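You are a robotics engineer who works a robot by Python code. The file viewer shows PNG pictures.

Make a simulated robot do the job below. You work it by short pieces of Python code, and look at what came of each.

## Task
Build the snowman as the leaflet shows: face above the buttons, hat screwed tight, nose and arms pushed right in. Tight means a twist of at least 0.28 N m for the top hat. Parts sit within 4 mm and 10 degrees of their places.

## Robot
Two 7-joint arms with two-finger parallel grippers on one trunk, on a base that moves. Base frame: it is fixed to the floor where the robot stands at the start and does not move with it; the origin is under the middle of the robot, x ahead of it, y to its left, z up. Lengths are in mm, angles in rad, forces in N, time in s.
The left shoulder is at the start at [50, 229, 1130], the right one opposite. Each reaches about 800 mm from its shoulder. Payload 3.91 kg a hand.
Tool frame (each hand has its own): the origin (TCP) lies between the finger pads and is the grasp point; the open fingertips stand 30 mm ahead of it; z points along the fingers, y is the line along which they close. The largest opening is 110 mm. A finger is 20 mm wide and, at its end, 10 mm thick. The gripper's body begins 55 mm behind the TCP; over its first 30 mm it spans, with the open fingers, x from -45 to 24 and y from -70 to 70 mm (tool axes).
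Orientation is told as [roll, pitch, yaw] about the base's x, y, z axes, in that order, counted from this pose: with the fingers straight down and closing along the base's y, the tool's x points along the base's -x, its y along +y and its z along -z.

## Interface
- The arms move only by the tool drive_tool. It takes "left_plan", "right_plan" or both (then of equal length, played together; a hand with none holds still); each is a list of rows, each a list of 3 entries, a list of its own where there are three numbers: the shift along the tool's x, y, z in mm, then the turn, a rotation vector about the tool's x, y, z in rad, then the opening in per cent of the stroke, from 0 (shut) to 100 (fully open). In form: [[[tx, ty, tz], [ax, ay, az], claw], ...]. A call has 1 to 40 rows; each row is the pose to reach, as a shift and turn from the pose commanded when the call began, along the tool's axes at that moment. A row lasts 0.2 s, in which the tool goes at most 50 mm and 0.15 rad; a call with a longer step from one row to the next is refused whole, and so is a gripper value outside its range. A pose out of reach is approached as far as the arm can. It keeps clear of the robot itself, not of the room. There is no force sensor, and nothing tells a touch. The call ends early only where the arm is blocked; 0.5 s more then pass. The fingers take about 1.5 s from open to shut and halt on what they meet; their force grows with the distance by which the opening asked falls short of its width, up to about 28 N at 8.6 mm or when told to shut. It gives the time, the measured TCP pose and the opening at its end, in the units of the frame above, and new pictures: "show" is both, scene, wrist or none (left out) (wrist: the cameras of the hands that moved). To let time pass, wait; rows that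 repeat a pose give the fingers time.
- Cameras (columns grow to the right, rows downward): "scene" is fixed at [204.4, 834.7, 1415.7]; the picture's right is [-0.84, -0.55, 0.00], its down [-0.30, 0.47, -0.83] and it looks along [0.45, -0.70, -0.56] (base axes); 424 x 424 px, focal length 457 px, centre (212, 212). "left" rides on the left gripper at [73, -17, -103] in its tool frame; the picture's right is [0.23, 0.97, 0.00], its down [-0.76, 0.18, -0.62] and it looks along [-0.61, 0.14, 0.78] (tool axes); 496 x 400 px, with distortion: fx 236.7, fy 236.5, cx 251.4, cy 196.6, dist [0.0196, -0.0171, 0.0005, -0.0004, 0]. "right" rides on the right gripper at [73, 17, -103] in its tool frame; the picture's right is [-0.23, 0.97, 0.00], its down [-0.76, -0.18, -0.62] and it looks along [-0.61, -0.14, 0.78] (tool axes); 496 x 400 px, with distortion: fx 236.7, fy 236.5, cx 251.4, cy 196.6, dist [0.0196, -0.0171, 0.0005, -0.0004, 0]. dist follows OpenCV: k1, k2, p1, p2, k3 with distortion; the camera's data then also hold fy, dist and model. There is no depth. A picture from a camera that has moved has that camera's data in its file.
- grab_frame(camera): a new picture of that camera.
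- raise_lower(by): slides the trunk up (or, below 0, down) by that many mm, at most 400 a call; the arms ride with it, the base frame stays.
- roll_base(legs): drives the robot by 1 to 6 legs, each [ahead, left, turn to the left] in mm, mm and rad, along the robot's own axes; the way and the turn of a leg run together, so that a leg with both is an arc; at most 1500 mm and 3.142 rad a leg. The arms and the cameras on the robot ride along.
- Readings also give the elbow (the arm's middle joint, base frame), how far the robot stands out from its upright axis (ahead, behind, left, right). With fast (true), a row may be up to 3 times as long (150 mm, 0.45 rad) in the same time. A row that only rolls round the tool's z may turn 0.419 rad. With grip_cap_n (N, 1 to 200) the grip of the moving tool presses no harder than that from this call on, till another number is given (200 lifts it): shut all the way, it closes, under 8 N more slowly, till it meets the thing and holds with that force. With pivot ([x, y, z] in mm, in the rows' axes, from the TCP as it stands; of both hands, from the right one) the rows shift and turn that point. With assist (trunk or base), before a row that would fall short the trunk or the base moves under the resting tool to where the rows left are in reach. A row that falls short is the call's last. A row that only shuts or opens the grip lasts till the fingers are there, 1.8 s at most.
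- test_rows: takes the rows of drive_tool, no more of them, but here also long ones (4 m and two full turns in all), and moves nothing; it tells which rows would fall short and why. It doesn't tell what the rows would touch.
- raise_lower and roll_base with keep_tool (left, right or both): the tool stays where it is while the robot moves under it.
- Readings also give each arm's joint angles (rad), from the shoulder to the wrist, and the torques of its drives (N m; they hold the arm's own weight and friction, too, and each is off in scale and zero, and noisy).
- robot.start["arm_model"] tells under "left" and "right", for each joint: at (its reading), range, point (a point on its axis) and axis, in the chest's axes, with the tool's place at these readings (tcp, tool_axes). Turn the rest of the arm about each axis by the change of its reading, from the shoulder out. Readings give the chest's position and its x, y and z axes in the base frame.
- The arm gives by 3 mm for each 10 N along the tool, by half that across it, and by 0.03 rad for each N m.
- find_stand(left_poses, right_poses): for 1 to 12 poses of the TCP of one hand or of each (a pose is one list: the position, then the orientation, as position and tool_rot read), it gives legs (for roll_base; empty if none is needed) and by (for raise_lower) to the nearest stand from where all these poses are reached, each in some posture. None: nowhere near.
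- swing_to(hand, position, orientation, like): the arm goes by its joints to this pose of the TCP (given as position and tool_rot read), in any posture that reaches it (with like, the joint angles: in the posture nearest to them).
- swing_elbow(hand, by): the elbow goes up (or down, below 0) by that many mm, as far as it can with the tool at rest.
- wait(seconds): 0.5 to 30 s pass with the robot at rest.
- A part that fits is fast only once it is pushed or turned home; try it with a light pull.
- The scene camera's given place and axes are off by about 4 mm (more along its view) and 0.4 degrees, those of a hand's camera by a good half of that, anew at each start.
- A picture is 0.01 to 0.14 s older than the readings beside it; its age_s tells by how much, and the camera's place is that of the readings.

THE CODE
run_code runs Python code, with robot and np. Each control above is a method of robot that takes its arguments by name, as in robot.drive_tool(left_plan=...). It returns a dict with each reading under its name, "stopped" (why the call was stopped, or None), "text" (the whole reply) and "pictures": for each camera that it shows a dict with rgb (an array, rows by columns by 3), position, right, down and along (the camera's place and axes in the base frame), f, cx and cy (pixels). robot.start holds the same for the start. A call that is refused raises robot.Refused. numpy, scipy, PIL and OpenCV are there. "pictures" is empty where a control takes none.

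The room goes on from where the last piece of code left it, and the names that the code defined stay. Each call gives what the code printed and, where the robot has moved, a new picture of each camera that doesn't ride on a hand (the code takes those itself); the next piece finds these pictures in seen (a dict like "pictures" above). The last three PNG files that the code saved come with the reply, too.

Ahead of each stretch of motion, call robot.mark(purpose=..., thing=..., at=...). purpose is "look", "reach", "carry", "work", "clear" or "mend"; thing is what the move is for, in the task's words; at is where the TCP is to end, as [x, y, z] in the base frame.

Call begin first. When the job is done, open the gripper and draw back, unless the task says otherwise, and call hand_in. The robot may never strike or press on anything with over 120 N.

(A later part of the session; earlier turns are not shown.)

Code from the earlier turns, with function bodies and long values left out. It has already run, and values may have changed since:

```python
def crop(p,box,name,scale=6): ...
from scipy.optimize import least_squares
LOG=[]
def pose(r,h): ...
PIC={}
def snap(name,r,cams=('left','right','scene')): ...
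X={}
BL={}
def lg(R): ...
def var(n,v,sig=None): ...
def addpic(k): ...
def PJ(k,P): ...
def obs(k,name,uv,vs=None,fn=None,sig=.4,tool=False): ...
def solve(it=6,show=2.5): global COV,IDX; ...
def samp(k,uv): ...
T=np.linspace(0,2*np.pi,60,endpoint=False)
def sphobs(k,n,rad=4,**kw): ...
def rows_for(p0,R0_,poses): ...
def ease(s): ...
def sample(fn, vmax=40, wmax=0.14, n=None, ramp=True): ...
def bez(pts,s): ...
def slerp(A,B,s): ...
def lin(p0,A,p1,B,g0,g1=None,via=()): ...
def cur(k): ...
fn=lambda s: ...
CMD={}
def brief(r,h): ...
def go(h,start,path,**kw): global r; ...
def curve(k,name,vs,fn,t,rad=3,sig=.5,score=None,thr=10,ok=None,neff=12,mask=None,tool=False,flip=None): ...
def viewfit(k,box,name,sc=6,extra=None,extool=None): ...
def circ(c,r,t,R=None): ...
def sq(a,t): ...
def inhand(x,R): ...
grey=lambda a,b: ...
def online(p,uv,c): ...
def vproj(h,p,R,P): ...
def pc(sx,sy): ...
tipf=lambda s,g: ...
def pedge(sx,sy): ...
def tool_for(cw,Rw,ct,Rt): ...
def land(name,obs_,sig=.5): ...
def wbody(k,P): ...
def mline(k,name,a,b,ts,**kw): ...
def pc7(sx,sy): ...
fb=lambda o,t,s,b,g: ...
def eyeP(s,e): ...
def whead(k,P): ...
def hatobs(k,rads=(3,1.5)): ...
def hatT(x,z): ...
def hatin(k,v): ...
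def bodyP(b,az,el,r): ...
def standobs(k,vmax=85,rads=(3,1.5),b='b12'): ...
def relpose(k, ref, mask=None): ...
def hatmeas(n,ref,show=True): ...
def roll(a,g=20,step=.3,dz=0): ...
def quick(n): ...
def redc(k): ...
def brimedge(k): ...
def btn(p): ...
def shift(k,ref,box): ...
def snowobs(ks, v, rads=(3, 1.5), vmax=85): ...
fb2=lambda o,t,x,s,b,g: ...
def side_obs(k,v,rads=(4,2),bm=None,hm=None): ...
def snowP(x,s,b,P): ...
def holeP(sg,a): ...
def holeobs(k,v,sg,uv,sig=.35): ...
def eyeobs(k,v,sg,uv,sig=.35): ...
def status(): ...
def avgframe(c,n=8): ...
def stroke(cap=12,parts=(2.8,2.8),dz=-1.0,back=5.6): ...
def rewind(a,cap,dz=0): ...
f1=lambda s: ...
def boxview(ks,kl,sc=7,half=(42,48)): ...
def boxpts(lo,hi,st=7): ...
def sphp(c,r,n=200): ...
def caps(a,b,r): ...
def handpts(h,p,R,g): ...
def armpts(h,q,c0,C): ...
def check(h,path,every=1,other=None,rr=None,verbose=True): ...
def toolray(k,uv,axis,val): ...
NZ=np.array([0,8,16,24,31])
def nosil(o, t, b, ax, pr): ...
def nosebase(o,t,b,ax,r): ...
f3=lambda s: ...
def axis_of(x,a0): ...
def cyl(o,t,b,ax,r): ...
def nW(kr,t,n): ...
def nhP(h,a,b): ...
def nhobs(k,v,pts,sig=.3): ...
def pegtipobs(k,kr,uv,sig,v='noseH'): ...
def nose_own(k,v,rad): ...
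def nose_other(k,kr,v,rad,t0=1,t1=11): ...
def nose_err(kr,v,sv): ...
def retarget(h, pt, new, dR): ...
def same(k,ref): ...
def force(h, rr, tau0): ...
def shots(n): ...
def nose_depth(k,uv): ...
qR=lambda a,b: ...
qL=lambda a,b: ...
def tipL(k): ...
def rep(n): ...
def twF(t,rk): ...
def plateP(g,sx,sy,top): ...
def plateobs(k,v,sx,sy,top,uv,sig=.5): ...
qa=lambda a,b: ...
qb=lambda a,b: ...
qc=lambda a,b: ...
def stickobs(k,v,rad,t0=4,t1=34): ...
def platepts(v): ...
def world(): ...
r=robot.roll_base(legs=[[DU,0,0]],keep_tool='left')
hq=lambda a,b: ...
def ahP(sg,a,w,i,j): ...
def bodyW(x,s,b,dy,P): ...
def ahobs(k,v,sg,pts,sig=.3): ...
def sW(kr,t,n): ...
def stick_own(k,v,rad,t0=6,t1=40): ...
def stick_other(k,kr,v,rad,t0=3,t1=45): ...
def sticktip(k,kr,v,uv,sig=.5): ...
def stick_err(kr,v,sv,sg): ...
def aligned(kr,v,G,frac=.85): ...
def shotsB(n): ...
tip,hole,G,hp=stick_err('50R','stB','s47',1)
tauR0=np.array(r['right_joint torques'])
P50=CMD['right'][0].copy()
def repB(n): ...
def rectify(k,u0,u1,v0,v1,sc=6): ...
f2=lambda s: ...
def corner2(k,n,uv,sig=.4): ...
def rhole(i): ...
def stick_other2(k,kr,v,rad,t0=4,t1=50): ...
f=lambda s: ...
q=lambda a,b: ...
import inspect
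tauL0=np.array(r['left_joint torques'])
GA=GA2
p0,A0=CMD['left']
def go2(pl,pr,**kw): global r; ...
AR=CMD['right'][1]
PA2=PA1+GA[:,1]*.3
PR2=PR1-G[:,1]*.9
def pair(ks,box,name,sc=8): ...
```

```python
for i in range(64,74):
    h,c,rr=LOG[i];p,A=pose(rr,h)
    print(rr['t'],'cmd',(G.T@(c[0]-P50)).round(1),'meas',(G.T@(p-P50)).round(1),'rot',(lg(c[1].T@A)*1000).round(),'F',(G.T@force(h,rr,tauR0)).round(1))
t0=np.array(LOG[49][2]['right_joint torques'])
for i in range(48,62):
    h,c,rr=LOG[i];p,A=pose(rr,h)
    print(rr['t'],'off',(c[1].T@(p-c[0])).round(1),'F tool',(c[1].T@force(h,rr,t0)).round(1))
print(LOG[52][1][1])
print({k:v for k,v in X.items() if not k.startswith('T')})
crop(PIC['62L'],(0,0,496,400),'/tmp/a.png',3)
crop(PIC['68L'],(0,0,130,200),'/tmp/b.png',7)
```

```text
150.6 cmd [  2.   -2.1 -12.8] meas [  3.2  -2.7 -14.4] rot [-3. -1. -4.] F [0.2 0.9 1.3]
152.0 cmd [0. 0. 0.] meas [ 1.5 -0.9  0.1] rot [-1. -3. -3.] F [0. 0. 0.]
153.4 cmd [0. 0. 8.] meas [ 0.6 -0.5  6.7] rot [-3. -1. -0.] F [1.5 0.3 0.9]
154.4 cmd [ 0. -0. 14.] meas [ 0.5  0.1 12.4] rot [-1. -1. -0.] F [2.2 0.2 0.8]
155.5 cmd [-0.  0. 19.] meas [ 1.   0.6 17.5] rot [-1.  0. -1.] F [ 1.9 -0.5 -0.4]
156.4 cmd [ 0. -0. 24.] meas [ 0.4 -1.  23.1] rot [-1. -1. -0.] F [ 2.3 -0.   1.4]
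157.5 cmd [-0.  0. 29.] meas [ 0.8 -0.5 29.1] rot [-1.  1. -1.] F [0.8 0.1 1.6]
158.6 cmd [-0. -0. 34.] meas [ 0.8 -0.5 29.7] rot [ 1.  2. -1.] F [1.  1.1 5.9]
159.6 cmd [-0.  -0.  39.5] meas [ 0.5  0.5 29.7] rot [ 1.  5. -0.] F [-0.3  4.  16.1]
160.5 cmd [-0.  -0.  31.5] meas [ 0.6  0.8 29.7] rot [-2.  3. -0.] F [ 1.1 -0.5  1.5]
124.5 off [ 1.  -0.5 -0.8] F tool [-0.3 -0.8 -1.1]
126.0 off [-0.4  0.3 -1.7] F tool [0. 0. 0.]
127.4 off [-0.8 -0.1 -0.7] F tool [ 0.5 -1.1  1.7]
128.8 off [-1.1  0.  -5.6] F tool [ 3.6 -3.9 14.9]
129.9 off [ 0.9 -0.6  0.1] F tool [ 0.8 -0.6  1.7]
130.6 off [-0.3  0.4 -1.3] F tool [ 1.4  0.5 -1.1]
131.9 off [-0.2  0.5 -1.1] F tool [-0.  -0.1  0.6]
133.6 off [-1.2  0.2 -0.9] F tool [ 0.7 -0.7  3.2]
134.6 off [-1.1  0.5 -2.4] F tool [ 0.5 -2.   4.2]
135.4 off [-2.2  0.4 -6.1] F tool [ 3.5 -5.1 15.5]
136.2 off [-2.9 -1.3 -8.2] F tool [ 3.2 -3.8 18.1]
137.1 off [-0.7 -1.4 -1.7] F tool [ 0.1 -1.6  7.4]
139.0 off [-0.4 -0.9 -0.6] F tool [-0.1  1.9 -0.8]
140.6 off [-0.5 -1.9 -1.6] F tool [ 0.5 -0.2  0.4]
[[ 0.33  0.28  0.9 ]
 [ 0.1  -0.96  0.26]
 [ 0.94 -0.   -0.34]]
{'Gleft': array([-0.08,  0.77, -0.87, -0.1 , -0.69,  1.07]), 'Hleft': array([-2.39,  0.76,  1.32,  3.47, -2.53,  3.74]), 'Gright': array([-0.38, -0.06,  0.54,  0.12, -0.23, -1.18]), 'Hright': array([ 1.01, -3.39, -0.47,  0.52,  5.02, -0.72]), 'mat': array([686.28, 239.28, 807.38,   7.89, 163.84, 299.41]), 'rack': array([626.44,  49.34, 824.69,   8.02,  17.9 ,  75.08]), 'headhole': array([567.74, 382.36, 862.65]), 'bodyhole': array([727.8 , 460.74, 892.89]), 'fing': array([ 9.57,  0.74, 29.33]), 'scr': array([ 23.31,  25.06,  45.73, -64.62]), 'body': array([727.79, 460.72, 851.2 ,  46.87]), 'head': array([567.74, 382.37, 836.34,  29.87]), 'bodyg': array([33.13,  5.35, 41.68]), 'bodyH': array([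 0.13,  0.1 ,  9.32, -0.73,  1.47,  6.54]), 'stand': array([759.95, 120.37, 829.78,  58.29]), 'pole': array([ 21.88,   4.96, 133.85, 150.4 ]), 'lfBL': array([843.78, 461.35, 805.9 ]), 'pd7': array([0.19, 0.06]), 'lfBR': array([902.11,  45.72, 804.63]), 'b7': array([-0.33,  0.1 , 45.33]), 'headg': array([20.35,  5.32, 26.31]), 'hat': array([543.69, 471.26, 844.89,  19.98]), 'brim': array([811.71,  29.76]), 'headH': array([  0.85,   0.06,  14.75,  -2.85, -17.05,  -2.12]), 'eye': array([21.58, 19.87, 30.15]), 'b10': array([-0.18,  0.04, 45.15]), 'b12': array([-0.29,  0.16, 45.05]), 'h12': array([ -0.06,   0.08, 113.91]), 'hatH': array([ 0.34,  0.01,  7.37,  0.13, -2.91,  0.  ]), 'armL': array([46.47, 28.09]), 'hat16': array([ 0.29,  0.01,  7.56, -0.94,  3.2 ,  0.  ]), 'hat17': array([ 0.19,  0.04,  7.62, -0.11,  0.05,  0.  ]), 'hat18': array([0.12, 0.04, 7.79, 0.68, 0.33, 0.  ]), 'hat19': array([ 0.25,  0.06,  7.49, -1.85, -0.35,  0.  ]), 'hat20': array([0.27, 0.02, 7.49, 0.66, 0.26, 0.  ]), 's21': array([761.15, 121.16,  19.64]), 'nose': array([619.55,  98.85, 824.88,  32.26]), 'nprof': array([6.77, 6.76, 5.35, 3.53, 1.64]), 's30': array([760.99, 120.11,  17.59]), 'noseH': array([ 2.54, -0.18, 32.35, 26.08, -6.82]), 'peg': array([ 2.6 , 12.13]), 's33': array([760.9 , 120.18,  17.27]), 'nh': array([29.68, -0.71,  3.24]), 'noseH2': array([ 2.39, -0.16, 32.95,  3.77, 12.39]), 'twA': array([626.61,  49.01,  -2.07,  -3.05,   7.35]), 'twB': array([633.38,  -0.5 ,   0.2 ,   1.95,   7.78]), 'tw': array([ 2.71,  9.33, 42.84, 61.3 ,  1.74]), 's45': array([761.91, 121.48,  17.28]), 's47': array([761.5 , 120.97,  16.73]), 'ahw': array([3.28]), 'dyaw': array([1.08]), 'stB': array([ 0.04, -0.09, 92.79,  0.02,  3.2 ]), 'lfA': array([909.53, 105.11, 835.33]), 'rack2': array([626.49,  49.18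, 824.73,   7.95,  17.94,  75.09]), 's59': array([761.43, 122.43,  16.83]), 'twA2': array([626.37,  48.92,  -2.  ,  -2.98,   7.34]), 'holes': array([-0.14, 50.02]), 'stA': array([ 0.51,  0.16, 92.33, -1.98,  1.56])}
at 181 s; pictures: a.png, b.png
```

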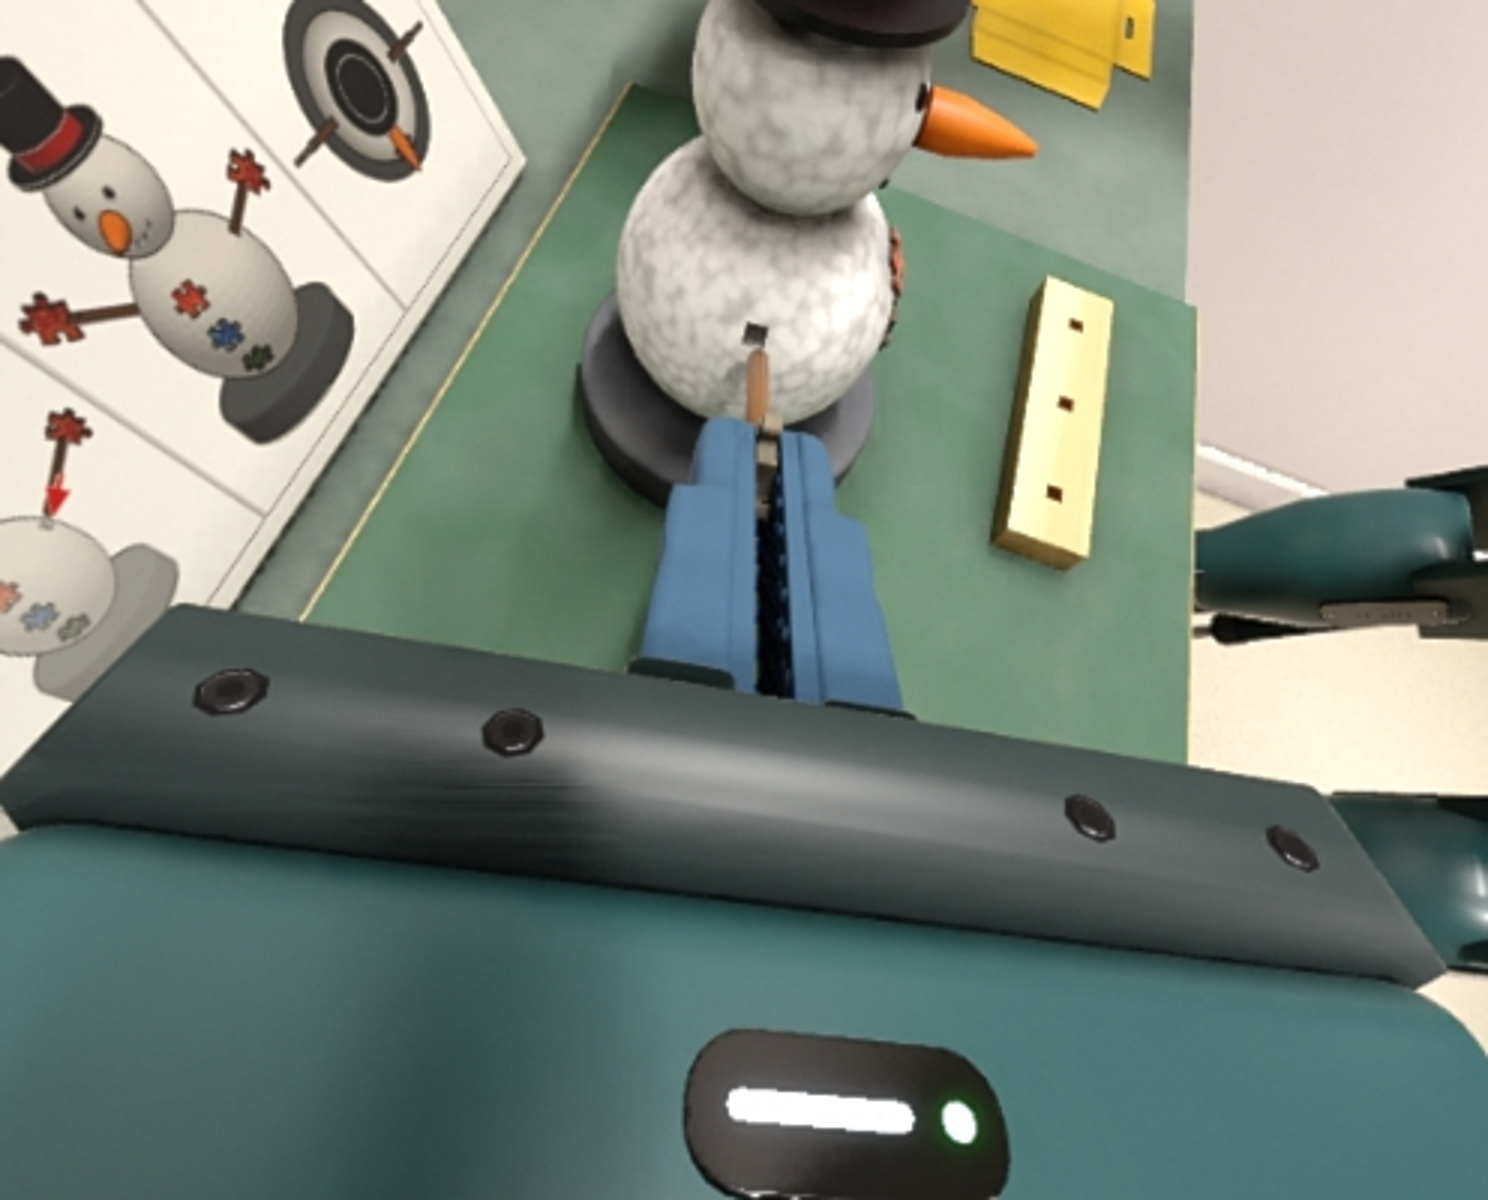

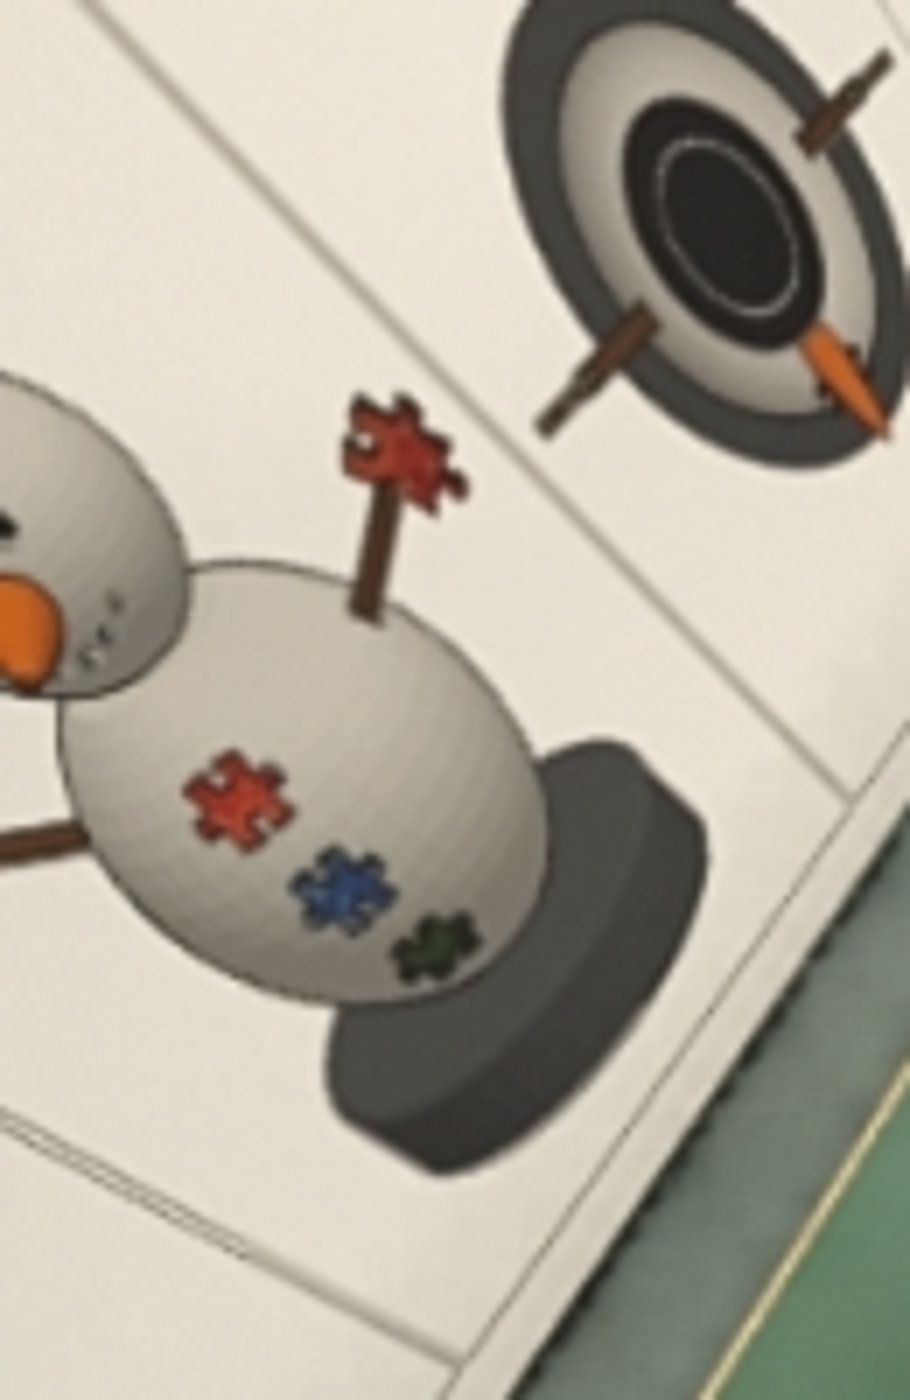

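```python
robot.mark(purpose='mend',thing='arms (twigs): draw clear after the pull freed them',at=list(PA2+GA[:,2]*0))
s=np.array([0,0,.08,.25,.48,.7,.88,1])
go2([(PA2+GA[:,2]*(24.5-25*u),A0,0) for u in s],[(PR2+G[:,2]*(23.5-25.5*u),AR,0) for u in s],grip_cap_n=200)
print('F left',GA.T@force('left',r,tauL0),'F right',G.T@force('right',r,tauR0))
snap('69',r);r69=r
addpic('69L');addpic('69R')
pair(['63L','69L'],(235,100,270,160),'/tmp/a.png',20);pair(['50R','69R'],(240,105,275,165),'/tmp/b.png',20)
print([k for k in BL if isinstance(k,tuple) and k[1] in('50R','49R')])
```

```text
t 182.9 stopped None
  left [720.8, 242.1, 942.8] [0.015, 1.078, 1.891] gap 3.0 
   q [1.126, 0.96, -1.194, 1.37, -0.784, 1.087, -1.335] 
   tau [14.4, 4.05, 6.45, 0.45, 0.76, -0.35, -0.21] elbow [377.2, 447.9, 1050.5]
  right [799.9, 0.1, 943.9] [-0.021, 1.081, -1.278] gap 3.6 
   q [1.372, 0.372, -1.487, 0.867, -0.63, 1.236, -1.508] 
   tau [18.53, 1.74, 5.31, 0.44, 0.54, 0.16, 0.02] elbow [600.4, -322.5, 1070.7]
  chest [216.8, -50.2, 1127.1] ["left joints allow a turn about the tool's z of: [1.745, -4.887]", "right joints allow a turn about the tool's z of: [4.887, -1.571]"]
left off target [-0.47  2.87 -1.14] [-0.32  0.52 -4.17]
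right off target [ 1.48  0.08 -0.47] [ 0.96  2.36 -0.54]
F left [-0.23  0.4  -0.15] F right [0.22 0.35 0.06]
[('campose', '49R'), ('pt', '49R', 'r2'), ('pt', '49R', 'r3'), ('pt', '49R', 'r1'), ('pt', '49R', 'r4'), ('pt', '49R', 'lfBR'), ('pt', '49R', 'ah111'), ('pt', '49R', 'ah1-11'), ('pt', '49R', 'ah1-1-1'), ('cv', '49R', 'st-1'), ('cv', '49R', 'st1'), ('cv', '49R', 'body'), ('cv', '49R', 'head'), ('campose', '50R'), ('pt', '50R', 'ah111'), ('pt', '50R', 'ah1-11'), ('pt', '50R', 'ah1-1-1'), ('cv', '50R', 'st-1'), ('cv', '50R', 'st1'), ('cv', '50R', 'body'), ('pt', '49R', 'lfA')]
at 183 s; pictures: scene, a.png, b.png
```

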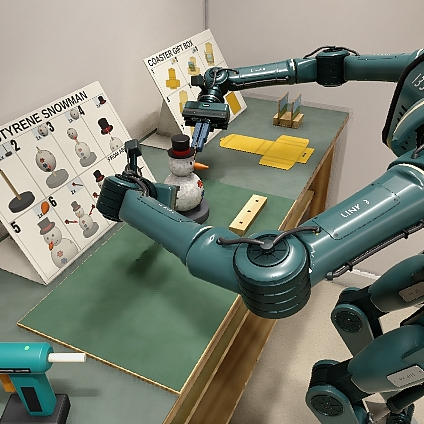

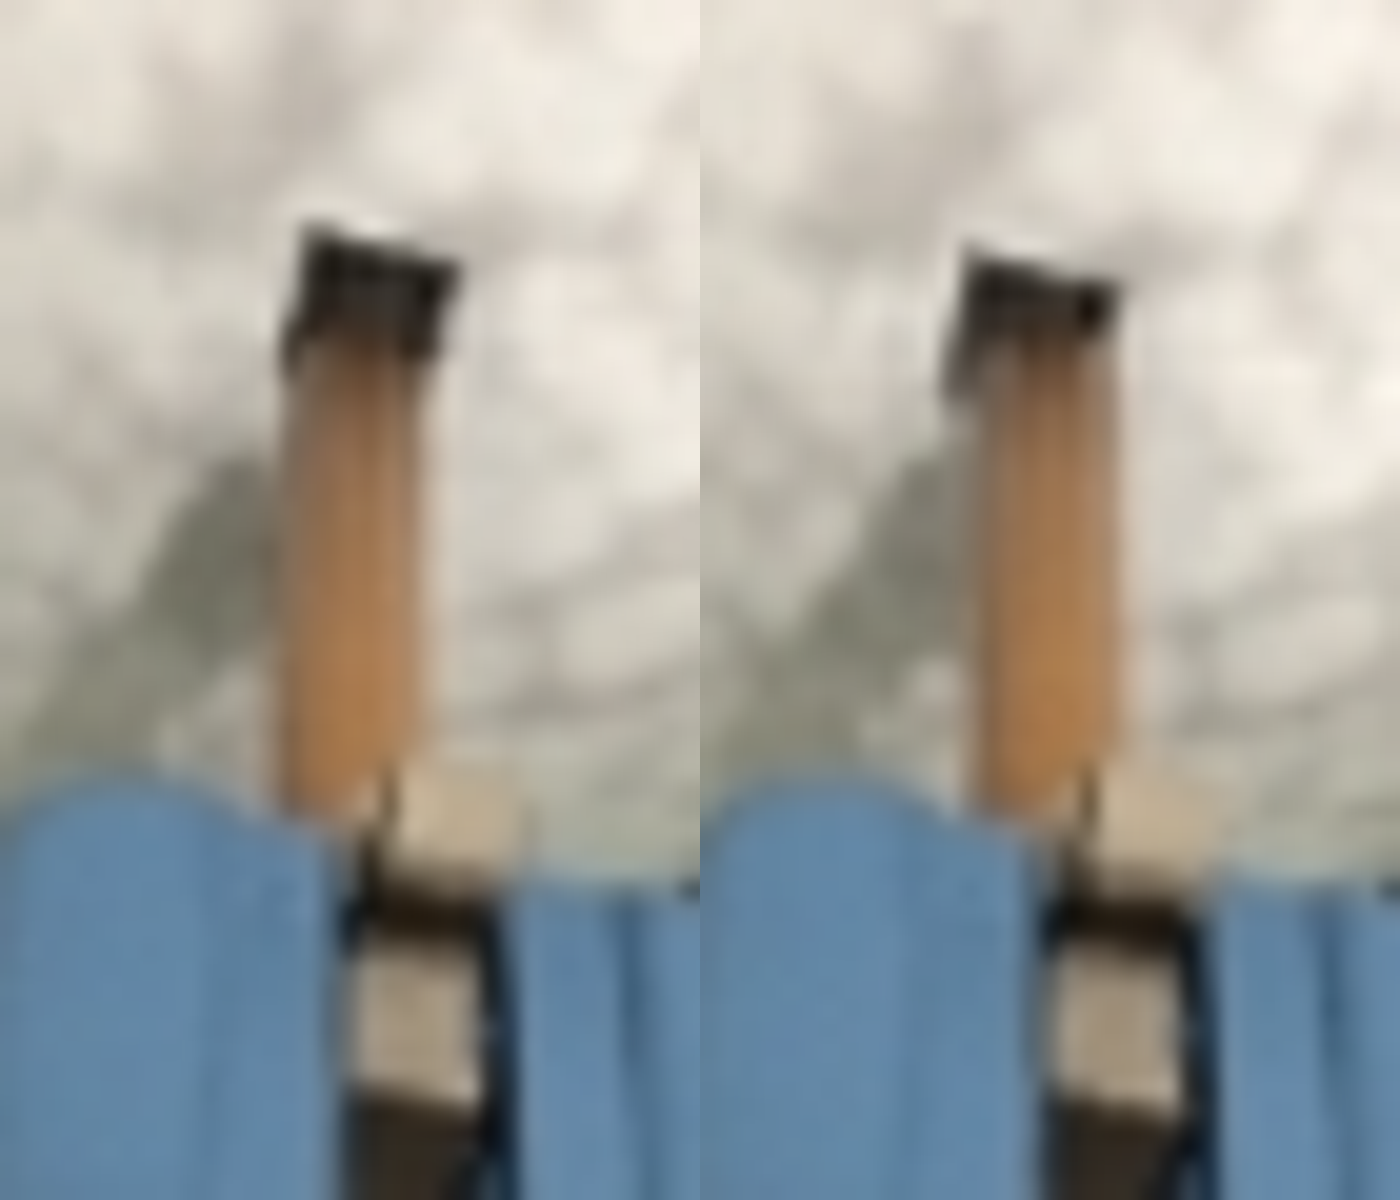

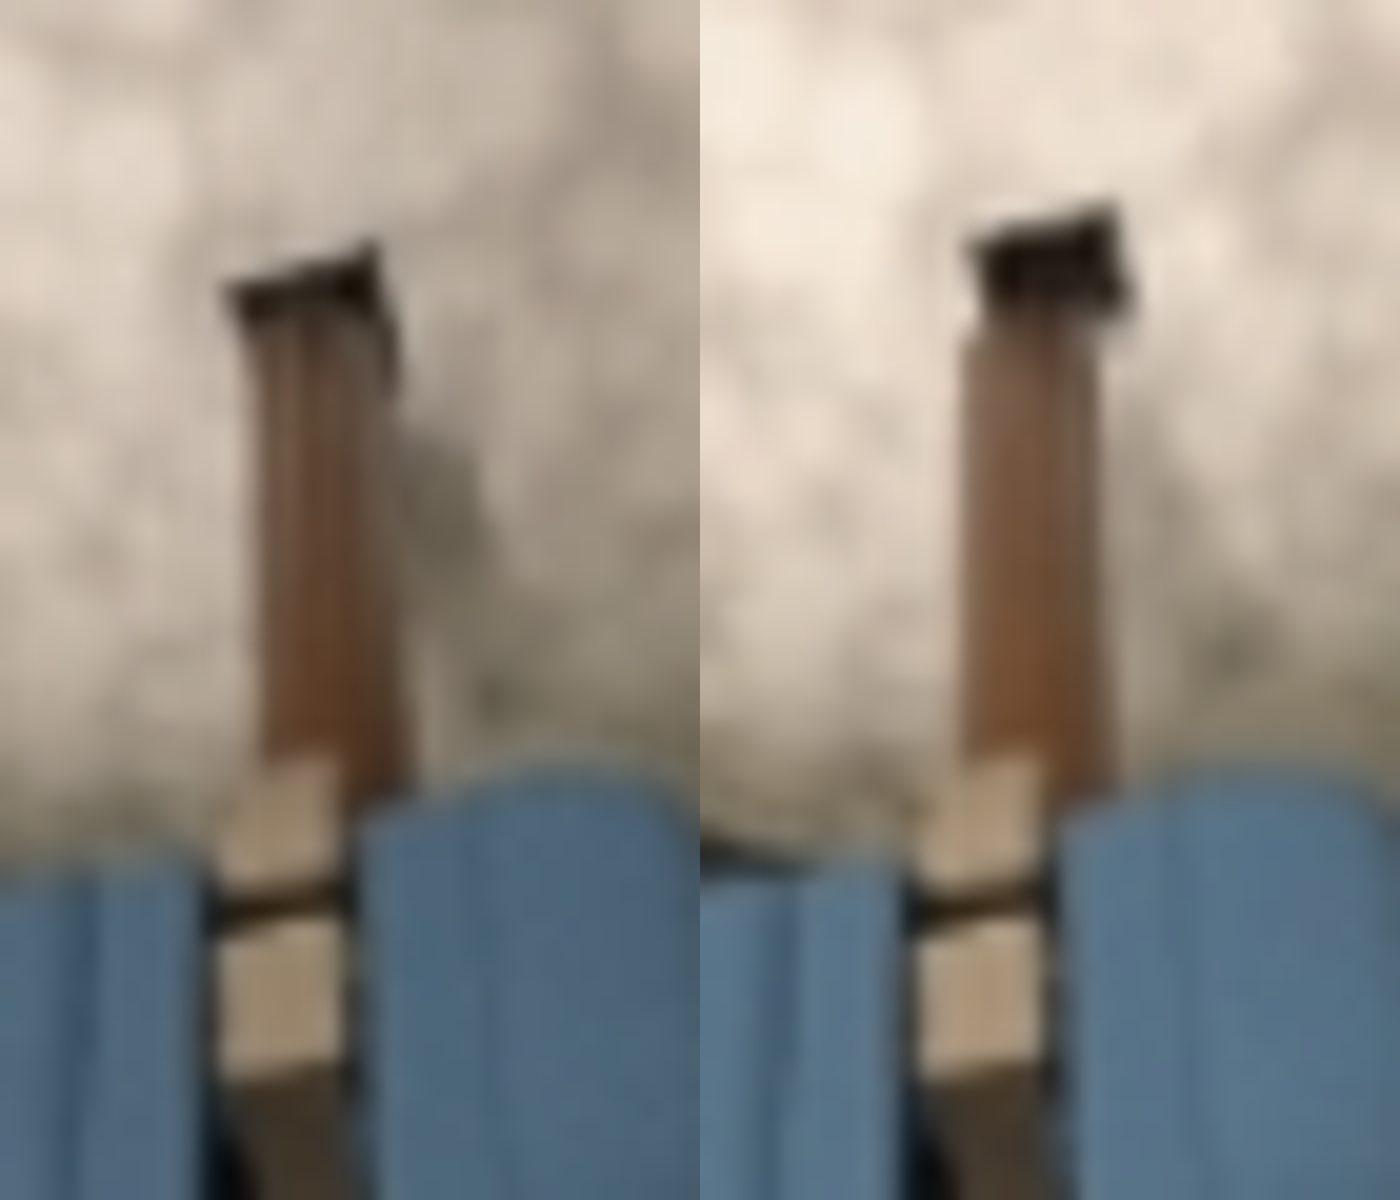

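```python
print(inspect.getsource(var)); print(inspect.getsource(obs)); print(BL['same','62R'][0]); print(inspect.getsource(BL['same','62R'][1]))
print(BL['cv','62L','body'][0],BL['cv','62L','head'][0],BL['pt','62L','tiptop'][0])
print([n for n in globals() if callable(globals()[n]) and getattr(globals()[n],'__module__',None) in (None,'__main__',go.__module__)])
def shift0(k,ref,box,d0):
    g=np.mgrid[box[1]:box[3],box[0]:box[2]].transpose(1,2,0)[...,::-1]+.5
    t=samp(ref,g)
    def res(d):
        s=samp(k,g+d);return ((s-s.mean((0,1)))/s.std()-(t-t.mean((0,1)))/t.std()).ravel()
    return least_squares(res,d0,method='lm').x
print('L',shift0('69L','63L',(240,100,268,113),[-2,1.2]),'R',shift0('69R','50R',(244,106,268,119),[2,-2]))
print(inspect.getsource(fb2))
```

```text
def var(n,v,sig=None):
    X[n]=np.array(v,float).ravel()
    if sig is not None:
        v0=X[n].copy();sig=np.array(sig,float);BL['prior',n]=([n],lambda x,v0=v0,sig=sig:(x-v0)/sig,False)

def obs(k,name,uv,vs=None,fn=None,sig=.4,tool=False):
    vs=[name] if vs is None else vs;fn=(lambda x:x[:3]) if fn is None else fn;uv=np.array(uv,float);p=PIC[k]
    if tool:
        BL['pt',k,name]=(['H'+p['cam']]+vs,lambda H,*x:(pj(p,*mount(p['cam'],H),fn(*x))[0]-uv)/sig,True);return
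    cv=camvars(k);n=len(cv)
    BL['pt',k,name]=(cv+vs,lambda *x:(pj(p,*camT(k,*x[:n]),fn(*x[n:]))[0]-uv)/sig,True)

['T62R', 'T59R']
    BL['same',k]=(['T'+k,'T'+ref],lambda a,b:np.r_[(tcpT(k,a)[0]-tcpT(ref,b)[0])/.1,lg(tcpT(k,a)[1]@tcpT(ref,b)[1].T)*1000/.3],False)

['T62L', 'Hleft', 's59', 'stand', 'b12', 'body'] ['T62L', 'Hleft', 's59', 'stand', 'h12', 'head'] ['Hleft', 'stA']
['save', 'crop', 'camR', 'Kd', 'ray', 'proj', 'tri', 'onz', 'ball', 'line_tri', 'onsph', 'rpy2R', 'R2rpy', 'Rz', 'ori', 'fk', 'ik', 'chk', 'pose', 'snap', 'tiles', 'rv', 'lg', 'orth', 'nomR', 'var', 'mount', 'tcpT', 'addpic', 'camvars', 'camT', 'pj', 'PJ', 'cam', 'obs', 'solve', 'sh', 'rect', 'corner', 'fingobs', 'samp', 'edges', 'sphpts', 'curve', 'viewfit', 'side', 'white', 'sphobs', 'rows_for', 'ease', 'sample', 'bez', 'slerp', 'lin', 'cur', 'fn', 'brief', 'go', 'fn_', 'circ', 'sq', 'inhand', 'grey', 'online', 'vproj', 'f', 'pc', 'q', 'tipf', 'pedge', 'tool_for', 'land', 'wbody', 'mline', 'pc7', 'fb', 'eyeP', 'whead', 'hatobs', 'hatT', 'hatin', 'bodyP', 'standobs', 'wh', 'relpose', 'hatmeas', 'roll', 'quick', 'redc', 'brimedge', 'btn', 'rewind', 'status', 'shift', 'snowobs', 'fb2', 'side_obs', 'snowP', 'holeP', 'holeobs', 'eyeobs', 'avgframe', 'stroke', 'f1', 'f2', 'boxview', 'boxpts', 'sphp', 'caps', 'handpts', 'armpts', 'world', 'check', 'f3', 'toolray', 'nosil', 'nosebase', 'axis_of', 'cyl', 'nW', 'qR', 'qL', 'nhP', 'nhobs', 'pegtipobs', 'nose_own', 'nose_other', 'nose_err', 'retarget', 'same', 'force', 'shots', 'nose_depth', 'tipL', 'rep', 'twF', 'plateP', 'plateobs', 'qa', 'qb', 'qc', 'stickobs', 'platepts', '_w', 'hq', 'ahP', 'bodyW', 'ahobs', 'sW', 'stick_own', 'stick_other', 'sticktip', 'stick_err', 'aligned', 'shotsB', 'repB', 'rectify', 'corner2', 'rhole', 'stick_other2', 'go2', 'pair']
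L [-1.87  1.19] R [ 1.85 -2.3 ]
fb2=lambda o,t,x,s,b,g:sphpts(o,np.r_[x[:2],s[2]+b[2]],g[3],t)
at 183 s; pictures: none, as the robot has not moved
```

```python
var('s69',X['s59'],[1.5,1.5,1.0])
var('stA2',X['stA'],[.5,.2,.3,6,3]);var('stB2',X['stB'],[.5,.2,.3,6,3])
c=lambda a,b:(235+a/20,105+b/20)
dL=np.array([-1.87,1.19]);dR=np.array([1.85,-2.3])
ahobs('69L','s69',-1,{k:np.array(v)+dL for k,v in {(-1,1):c(303,118),(1,1):c(463,163),(-1,-1):c(278,272)}.items()})
W59=lambda sv,P:bodyW(X[sv],X['stand'],X['b12'],X['dyaw'],P)
for ij in[(1,1),(-1,1),(-1,-1),(1,-1)]:
    key=('pt','50R',f'ah1{ij[0]}{ij[1]}')
    if key in BL: print(ij,BL[key][0],(BL[key][1].__closure__[-1].cell_contents-[240,105])*20)
c2=lambda a,b:(240+(a-700)/20,105+b/20)
for ij in[(1,1),(-1,1),(-1,-1),(1,-1)]: print(ij,(PJ('69R',np.array([W59('s69',ahP(1,X['armL'],X['ahw'],*ij))]))[0]-[240,105])*20+[700,0])
```

```text
(1, 1) ['T50R', 'Hright', 's47', 'stand', 'b12', 'dyaw', 'armL', 'ahw'] [221.33 281.33]
(-1, 1) ['T50R', 'Hright', 's47', 'stand', 'b12', 'dyaw', 'armL', 'ahw'] [378.67 240.  ]
(-1, -1) ['T50R', 'Hright', 's47', 'stand', 'b12', 'dyaw', 'armL', 'ahw'] [402.67 397.33]
(1, 1) [961.36 253.77]
(-1, 1) [1109.92  218.16]
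(-1, -1) [1141.89  363.5 ]
(1, -1) [996.02 397.74]
at 183 s; pictures: none, as the robot has not moved
```

```python
c2=lambda a,b:np.array((240+a/20,105+b/20))
ahobs('69R','s69',1,{(1,1):c2(221.3,281.3)+dR,(-1,1):c2(378.7,240)+dR,(-1,-1):c2(402.7,397.3)+dR})
solve()
stick_own('69L','stA2',2,8,36);stick_own('69R','stB2',2,8,36)
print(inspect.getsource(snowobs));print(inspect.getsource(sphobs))
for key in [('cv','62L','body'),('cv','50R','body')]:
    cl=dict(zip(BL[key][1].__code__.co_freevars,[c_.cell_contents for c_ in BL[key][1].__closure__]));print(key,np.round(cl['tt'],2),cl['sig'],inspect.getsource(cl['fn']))
solve()
stick_err('69L','stA2','s69',-1);stick_err('69R','stB2','s69',1);print(X['s69'],X['stA2'],X['stB2'])
```

```text
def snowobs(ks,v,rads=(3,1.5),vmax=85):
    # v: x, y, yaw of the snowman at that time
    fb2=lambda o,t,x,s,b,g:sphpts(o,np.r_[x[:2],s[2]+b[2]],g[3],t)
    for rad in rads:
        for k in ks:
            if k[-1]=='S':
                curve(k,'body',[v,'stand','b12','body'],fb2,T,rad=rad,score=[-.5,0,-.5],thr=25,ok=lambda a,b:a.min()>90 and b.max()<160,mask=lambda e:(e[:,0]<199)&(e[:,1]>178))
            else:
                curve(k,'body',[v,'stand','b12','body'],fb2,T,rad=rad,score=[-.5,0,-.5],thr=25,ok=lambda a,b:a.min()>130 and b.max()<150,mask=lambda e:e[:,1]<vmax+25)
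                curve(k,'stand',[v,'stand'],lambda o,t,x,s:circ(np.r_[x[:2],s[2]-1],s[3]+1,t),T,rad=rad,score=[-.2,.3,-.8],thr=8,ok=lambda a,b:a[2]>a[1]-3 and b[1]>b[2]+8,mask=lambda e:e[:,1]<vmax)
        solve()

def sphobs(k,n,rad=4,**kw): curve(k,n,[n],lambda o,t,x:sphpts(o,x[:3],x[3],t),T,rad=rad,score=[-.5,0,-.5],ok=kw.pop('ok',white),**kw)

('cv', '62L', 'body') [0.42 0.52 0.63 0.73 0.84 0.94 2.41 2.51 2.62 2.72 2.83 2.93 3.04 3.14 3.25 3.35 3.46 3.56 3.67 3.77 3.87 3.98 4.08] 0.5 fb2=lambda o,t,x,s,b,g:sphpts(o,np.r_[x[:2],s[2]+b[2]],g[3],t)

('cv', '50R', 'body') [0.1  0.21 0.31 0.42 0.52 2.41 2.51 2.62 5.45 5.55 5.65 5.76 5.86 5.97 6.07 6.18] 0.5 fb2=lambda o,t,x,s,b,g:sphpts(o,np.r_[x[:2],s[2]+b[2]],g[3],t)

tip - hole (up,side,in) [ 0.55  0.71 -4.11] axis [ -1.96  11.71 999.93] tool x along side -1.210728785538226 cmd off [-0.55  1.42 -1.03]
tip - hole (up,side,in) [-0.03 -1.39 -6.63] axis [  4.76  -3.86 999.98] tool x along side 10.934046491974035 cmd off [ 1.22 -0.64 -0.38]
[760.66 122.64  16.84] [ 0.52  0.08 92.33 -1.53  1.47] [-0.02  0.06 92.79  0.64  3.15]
at 183 s; pictures: none, as the robot has not moved
```

```python
for rad in(2.5,1.5):
    for k in('69L','69R'):
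        curve(k,'body',['s69','stand','b12','body'],fb2,T,rad=rad,score=[-.5,0,-.5],thr=25,ok=lambda a,b:a.min()>110 and b.max()<150)
        curve(k,'head',['s69','stand','h12','head'],fb2,T,rad=rad,score=[-.5,0,-.5],thr=25,ok=lambda a,b:a.min()>110 and b.max()<150)
    solve()
eL=stick_err('69L','stA2','s69',-1);eR=stick_err('69R','stB2','s69',1);print(X['s69'],X['stA2'],X['stB2'])
viewfit('69L',(190,0,360,170),'/tmp/a.png',6,extra=eL[3]);viewfit('69R',(150,0,320,170),'/tmp/b.png',6,extra=eR[3])
for h,e in(('left',eL),('right',eR)): print(h,'cmd vs hole frame',lg(e[2].T@CMD[h][1])*1000, 'fit vs hole frame',lg(e[2].T@cur('69'+h[0].upper())[1])*1000)
```

```text
tip - hole (up,side,in) [ 0.44  0.74 -3.89] axis [ -3.18   8.53 999.96] tool x along side -3.4215934742442498 cmd off [-0.73  1.31 -0.91]
tip - hole (up,side,in) [ 0.01 -1.36 -6.78] axis [  3.58  -7.44 999.97] tool x along side 9.370685400068533 cmd off [ 1.28 -0.79 -0.41]
[760.6  122.76  16.66] [ 0.52  0.07 92.33 -1.58  1.48] [-0.01  0.06 92.79  0.62  3.15]
left cmd vs hole frame [-5.04 -2.96 -1.02] fit vs hole frame [-6.95 -4.67 -3.44]
right cmd vs hole frame [ 5.52 -1.78  8.27] fit vs hole frame [6.85 0.39 9.37]
at 183 s; pictures: a.png, b.png
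```

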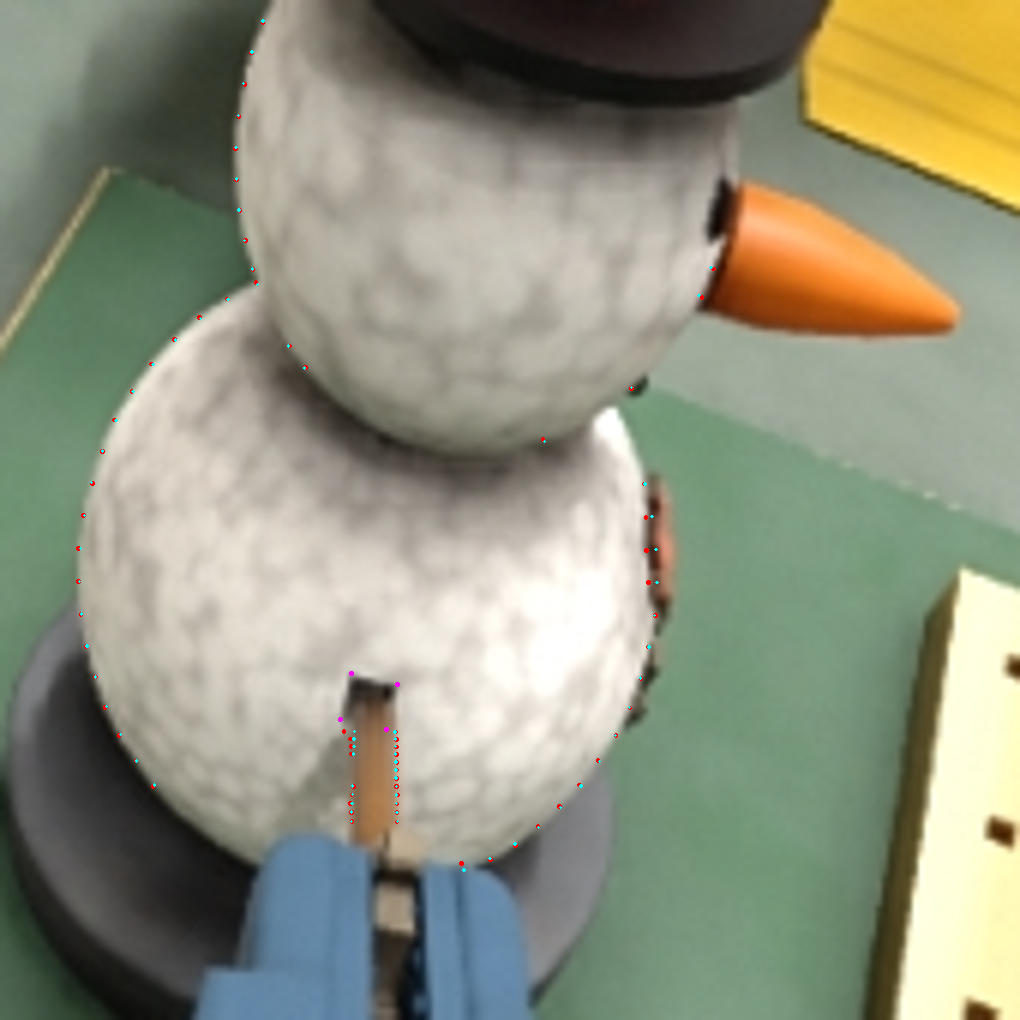

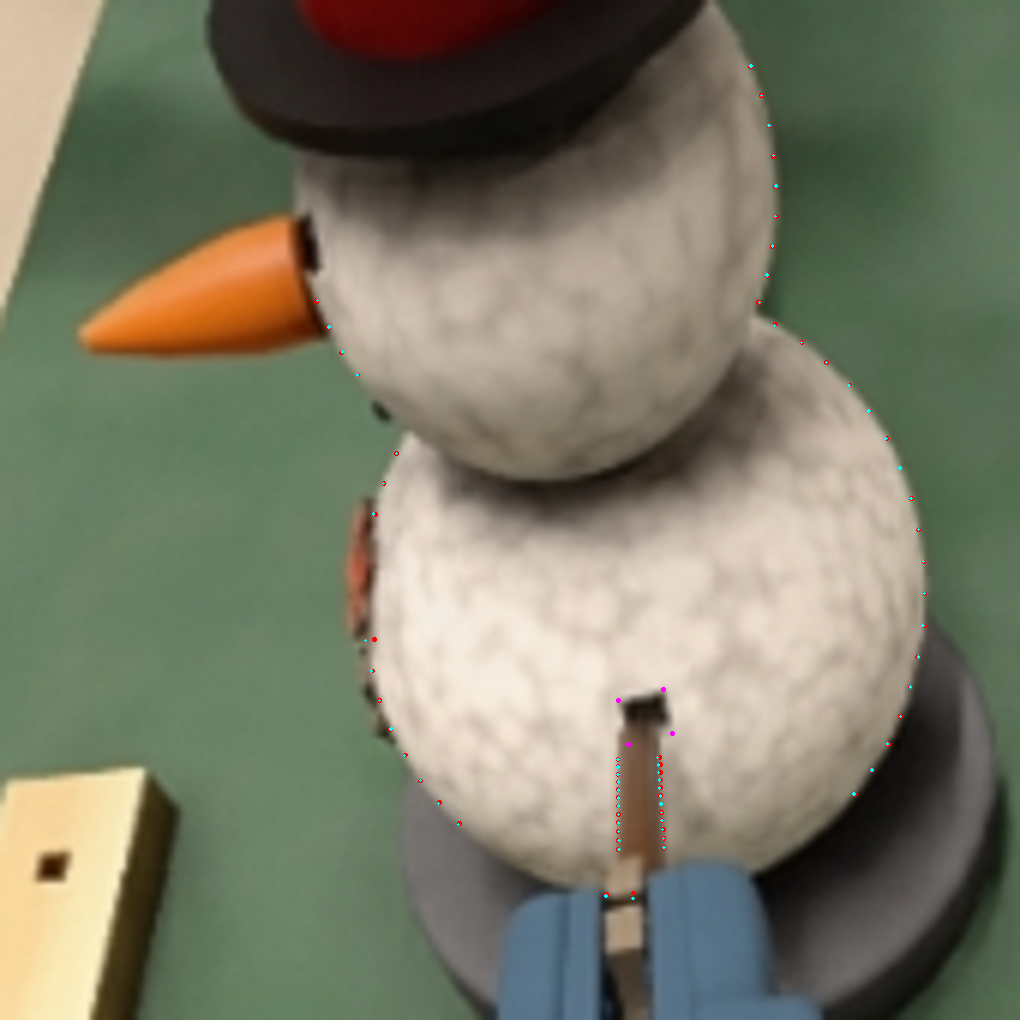

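```python
crop(PIC['69L'],(295,20,360,70),'/tmp/a.png',16);crop(PIC['69R'],(155,25,220,75),'/tmp/b.png',16)
```

```text
at 183 s; pictures: a.png, b.png
```

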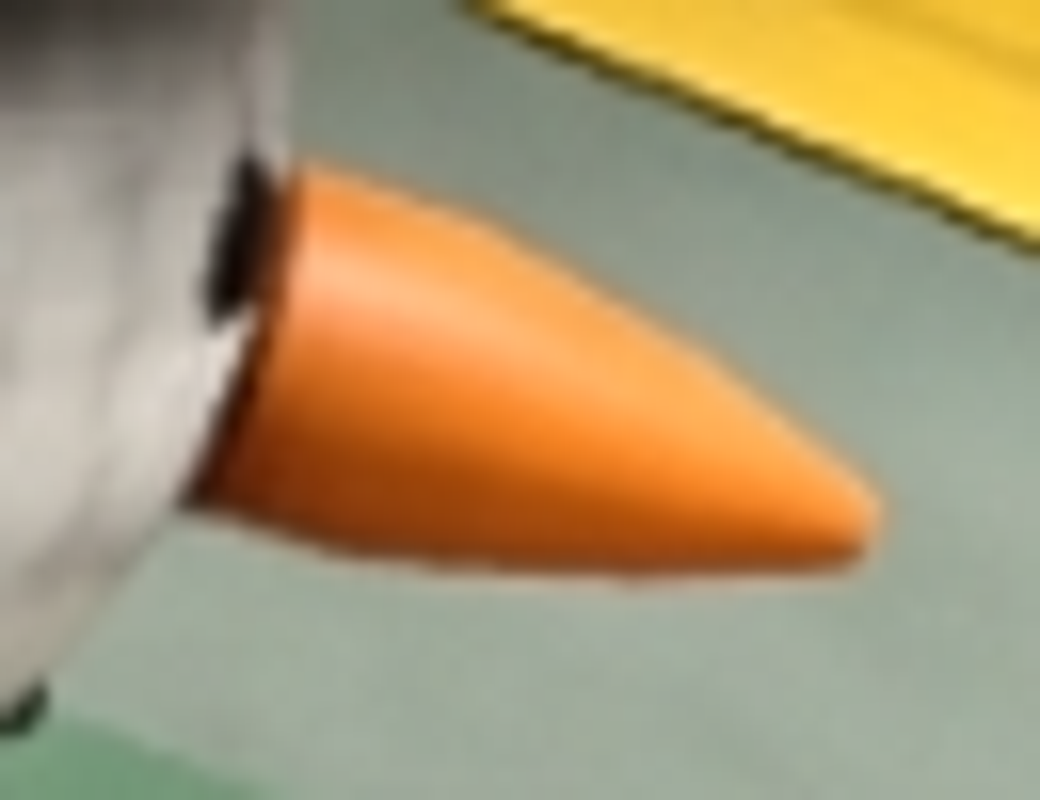

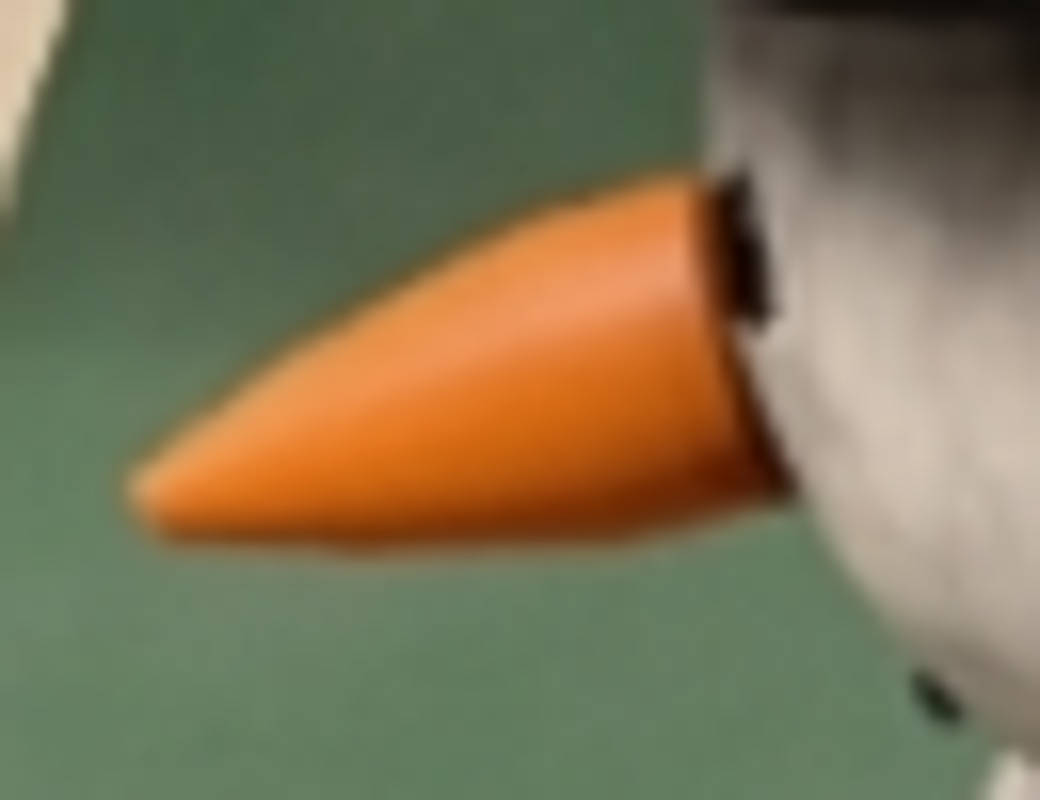

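```python
print(NZ)
yaw=np.radians(X['s69'][2]);fw=-np.array([np.cos(yaw),np.sin(yaw),0]);hc=np.r_[X['s69'][:2],X['stand'][2]+X['h12'][2]]
var('n69',np.r_[hc+fw*30,X['s69'][2],0])
nax=lambda n:np.array([-np.cos(np.radians(n[3]))*np.cos(np.radians(n[4])),-np.sin(np.radians(n[3]))*np.cos(np.radians(n[4])),np.sin(np.radians(n[4]))])
obs('69L','ntip',(295+876/16,20+528/16),['n69'],lambda n:n[:3]+nax(n)*32.2);obs('69R','ntip',(155+134/16,25+503/16),['n69'],lambda n:n[:3]+nax(n)*32.2)
BL['prior','n69']=(['n69'],lambda x,v=X['n69'].copy():(x-v)/[3,3,3,6,6],False)
solve()
for rad in(2.5,1.5):
    for k in('69L','69R'):
        n=X['n69']
        for sg in(-1,1): curve(k,f'nsil{sg}',['n69','nprof'],lambda o,t,n,p:nosil(o,t,n[:3],nax(n),p),sg*np.linspace(2,27,14),rad=rad,score=[-1,.5,.5],thr=15,flip=n[:3]+12*nax(n),neff=4,sig=.4)
    solve()
n=X['n69'];hc=np.r_[X['s69'][:2],X['stand'][2]+X['h12'][2]];yaw=np.radians(X['s69'][2]);fw=-np.array([np.cos(yaw),np.sin(yaw),0])
print(n,'base from head centre (fwd,side,up)',(n[:3]-hc)@fw,(n[:3]-hc)@np.cross([0,0,1],fw),(n[:3]-hc)[2],'sd',np.sqrt(np.diag(COV))[IDX['n69']],X['s69'],X['nh'])
viewfit('69L',(295,20,360,70),'/tmp/a.png',16,extra=[n[:3],n[:3]+32.2*nax(n)]);viewfit('69R',(155,25,220,75),'/tmp/b.png',16,extra=[n[:3],n[:3]+32.2*nax(n)])
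```

```text
[ 0  8 16 24 31]
[730.98 113.9  944.09  16.12   0.22] base from head centre (fwd,side,up) 30.93437566866665 -0.0005865593254391289 0.26040483990220764 sd [0.48 0.56 0.29 0.76 0.47] [760.61 122.77  16.65] [29.67 -0.83  3.24]
at 183 s; pictures: a.png, b.png
```

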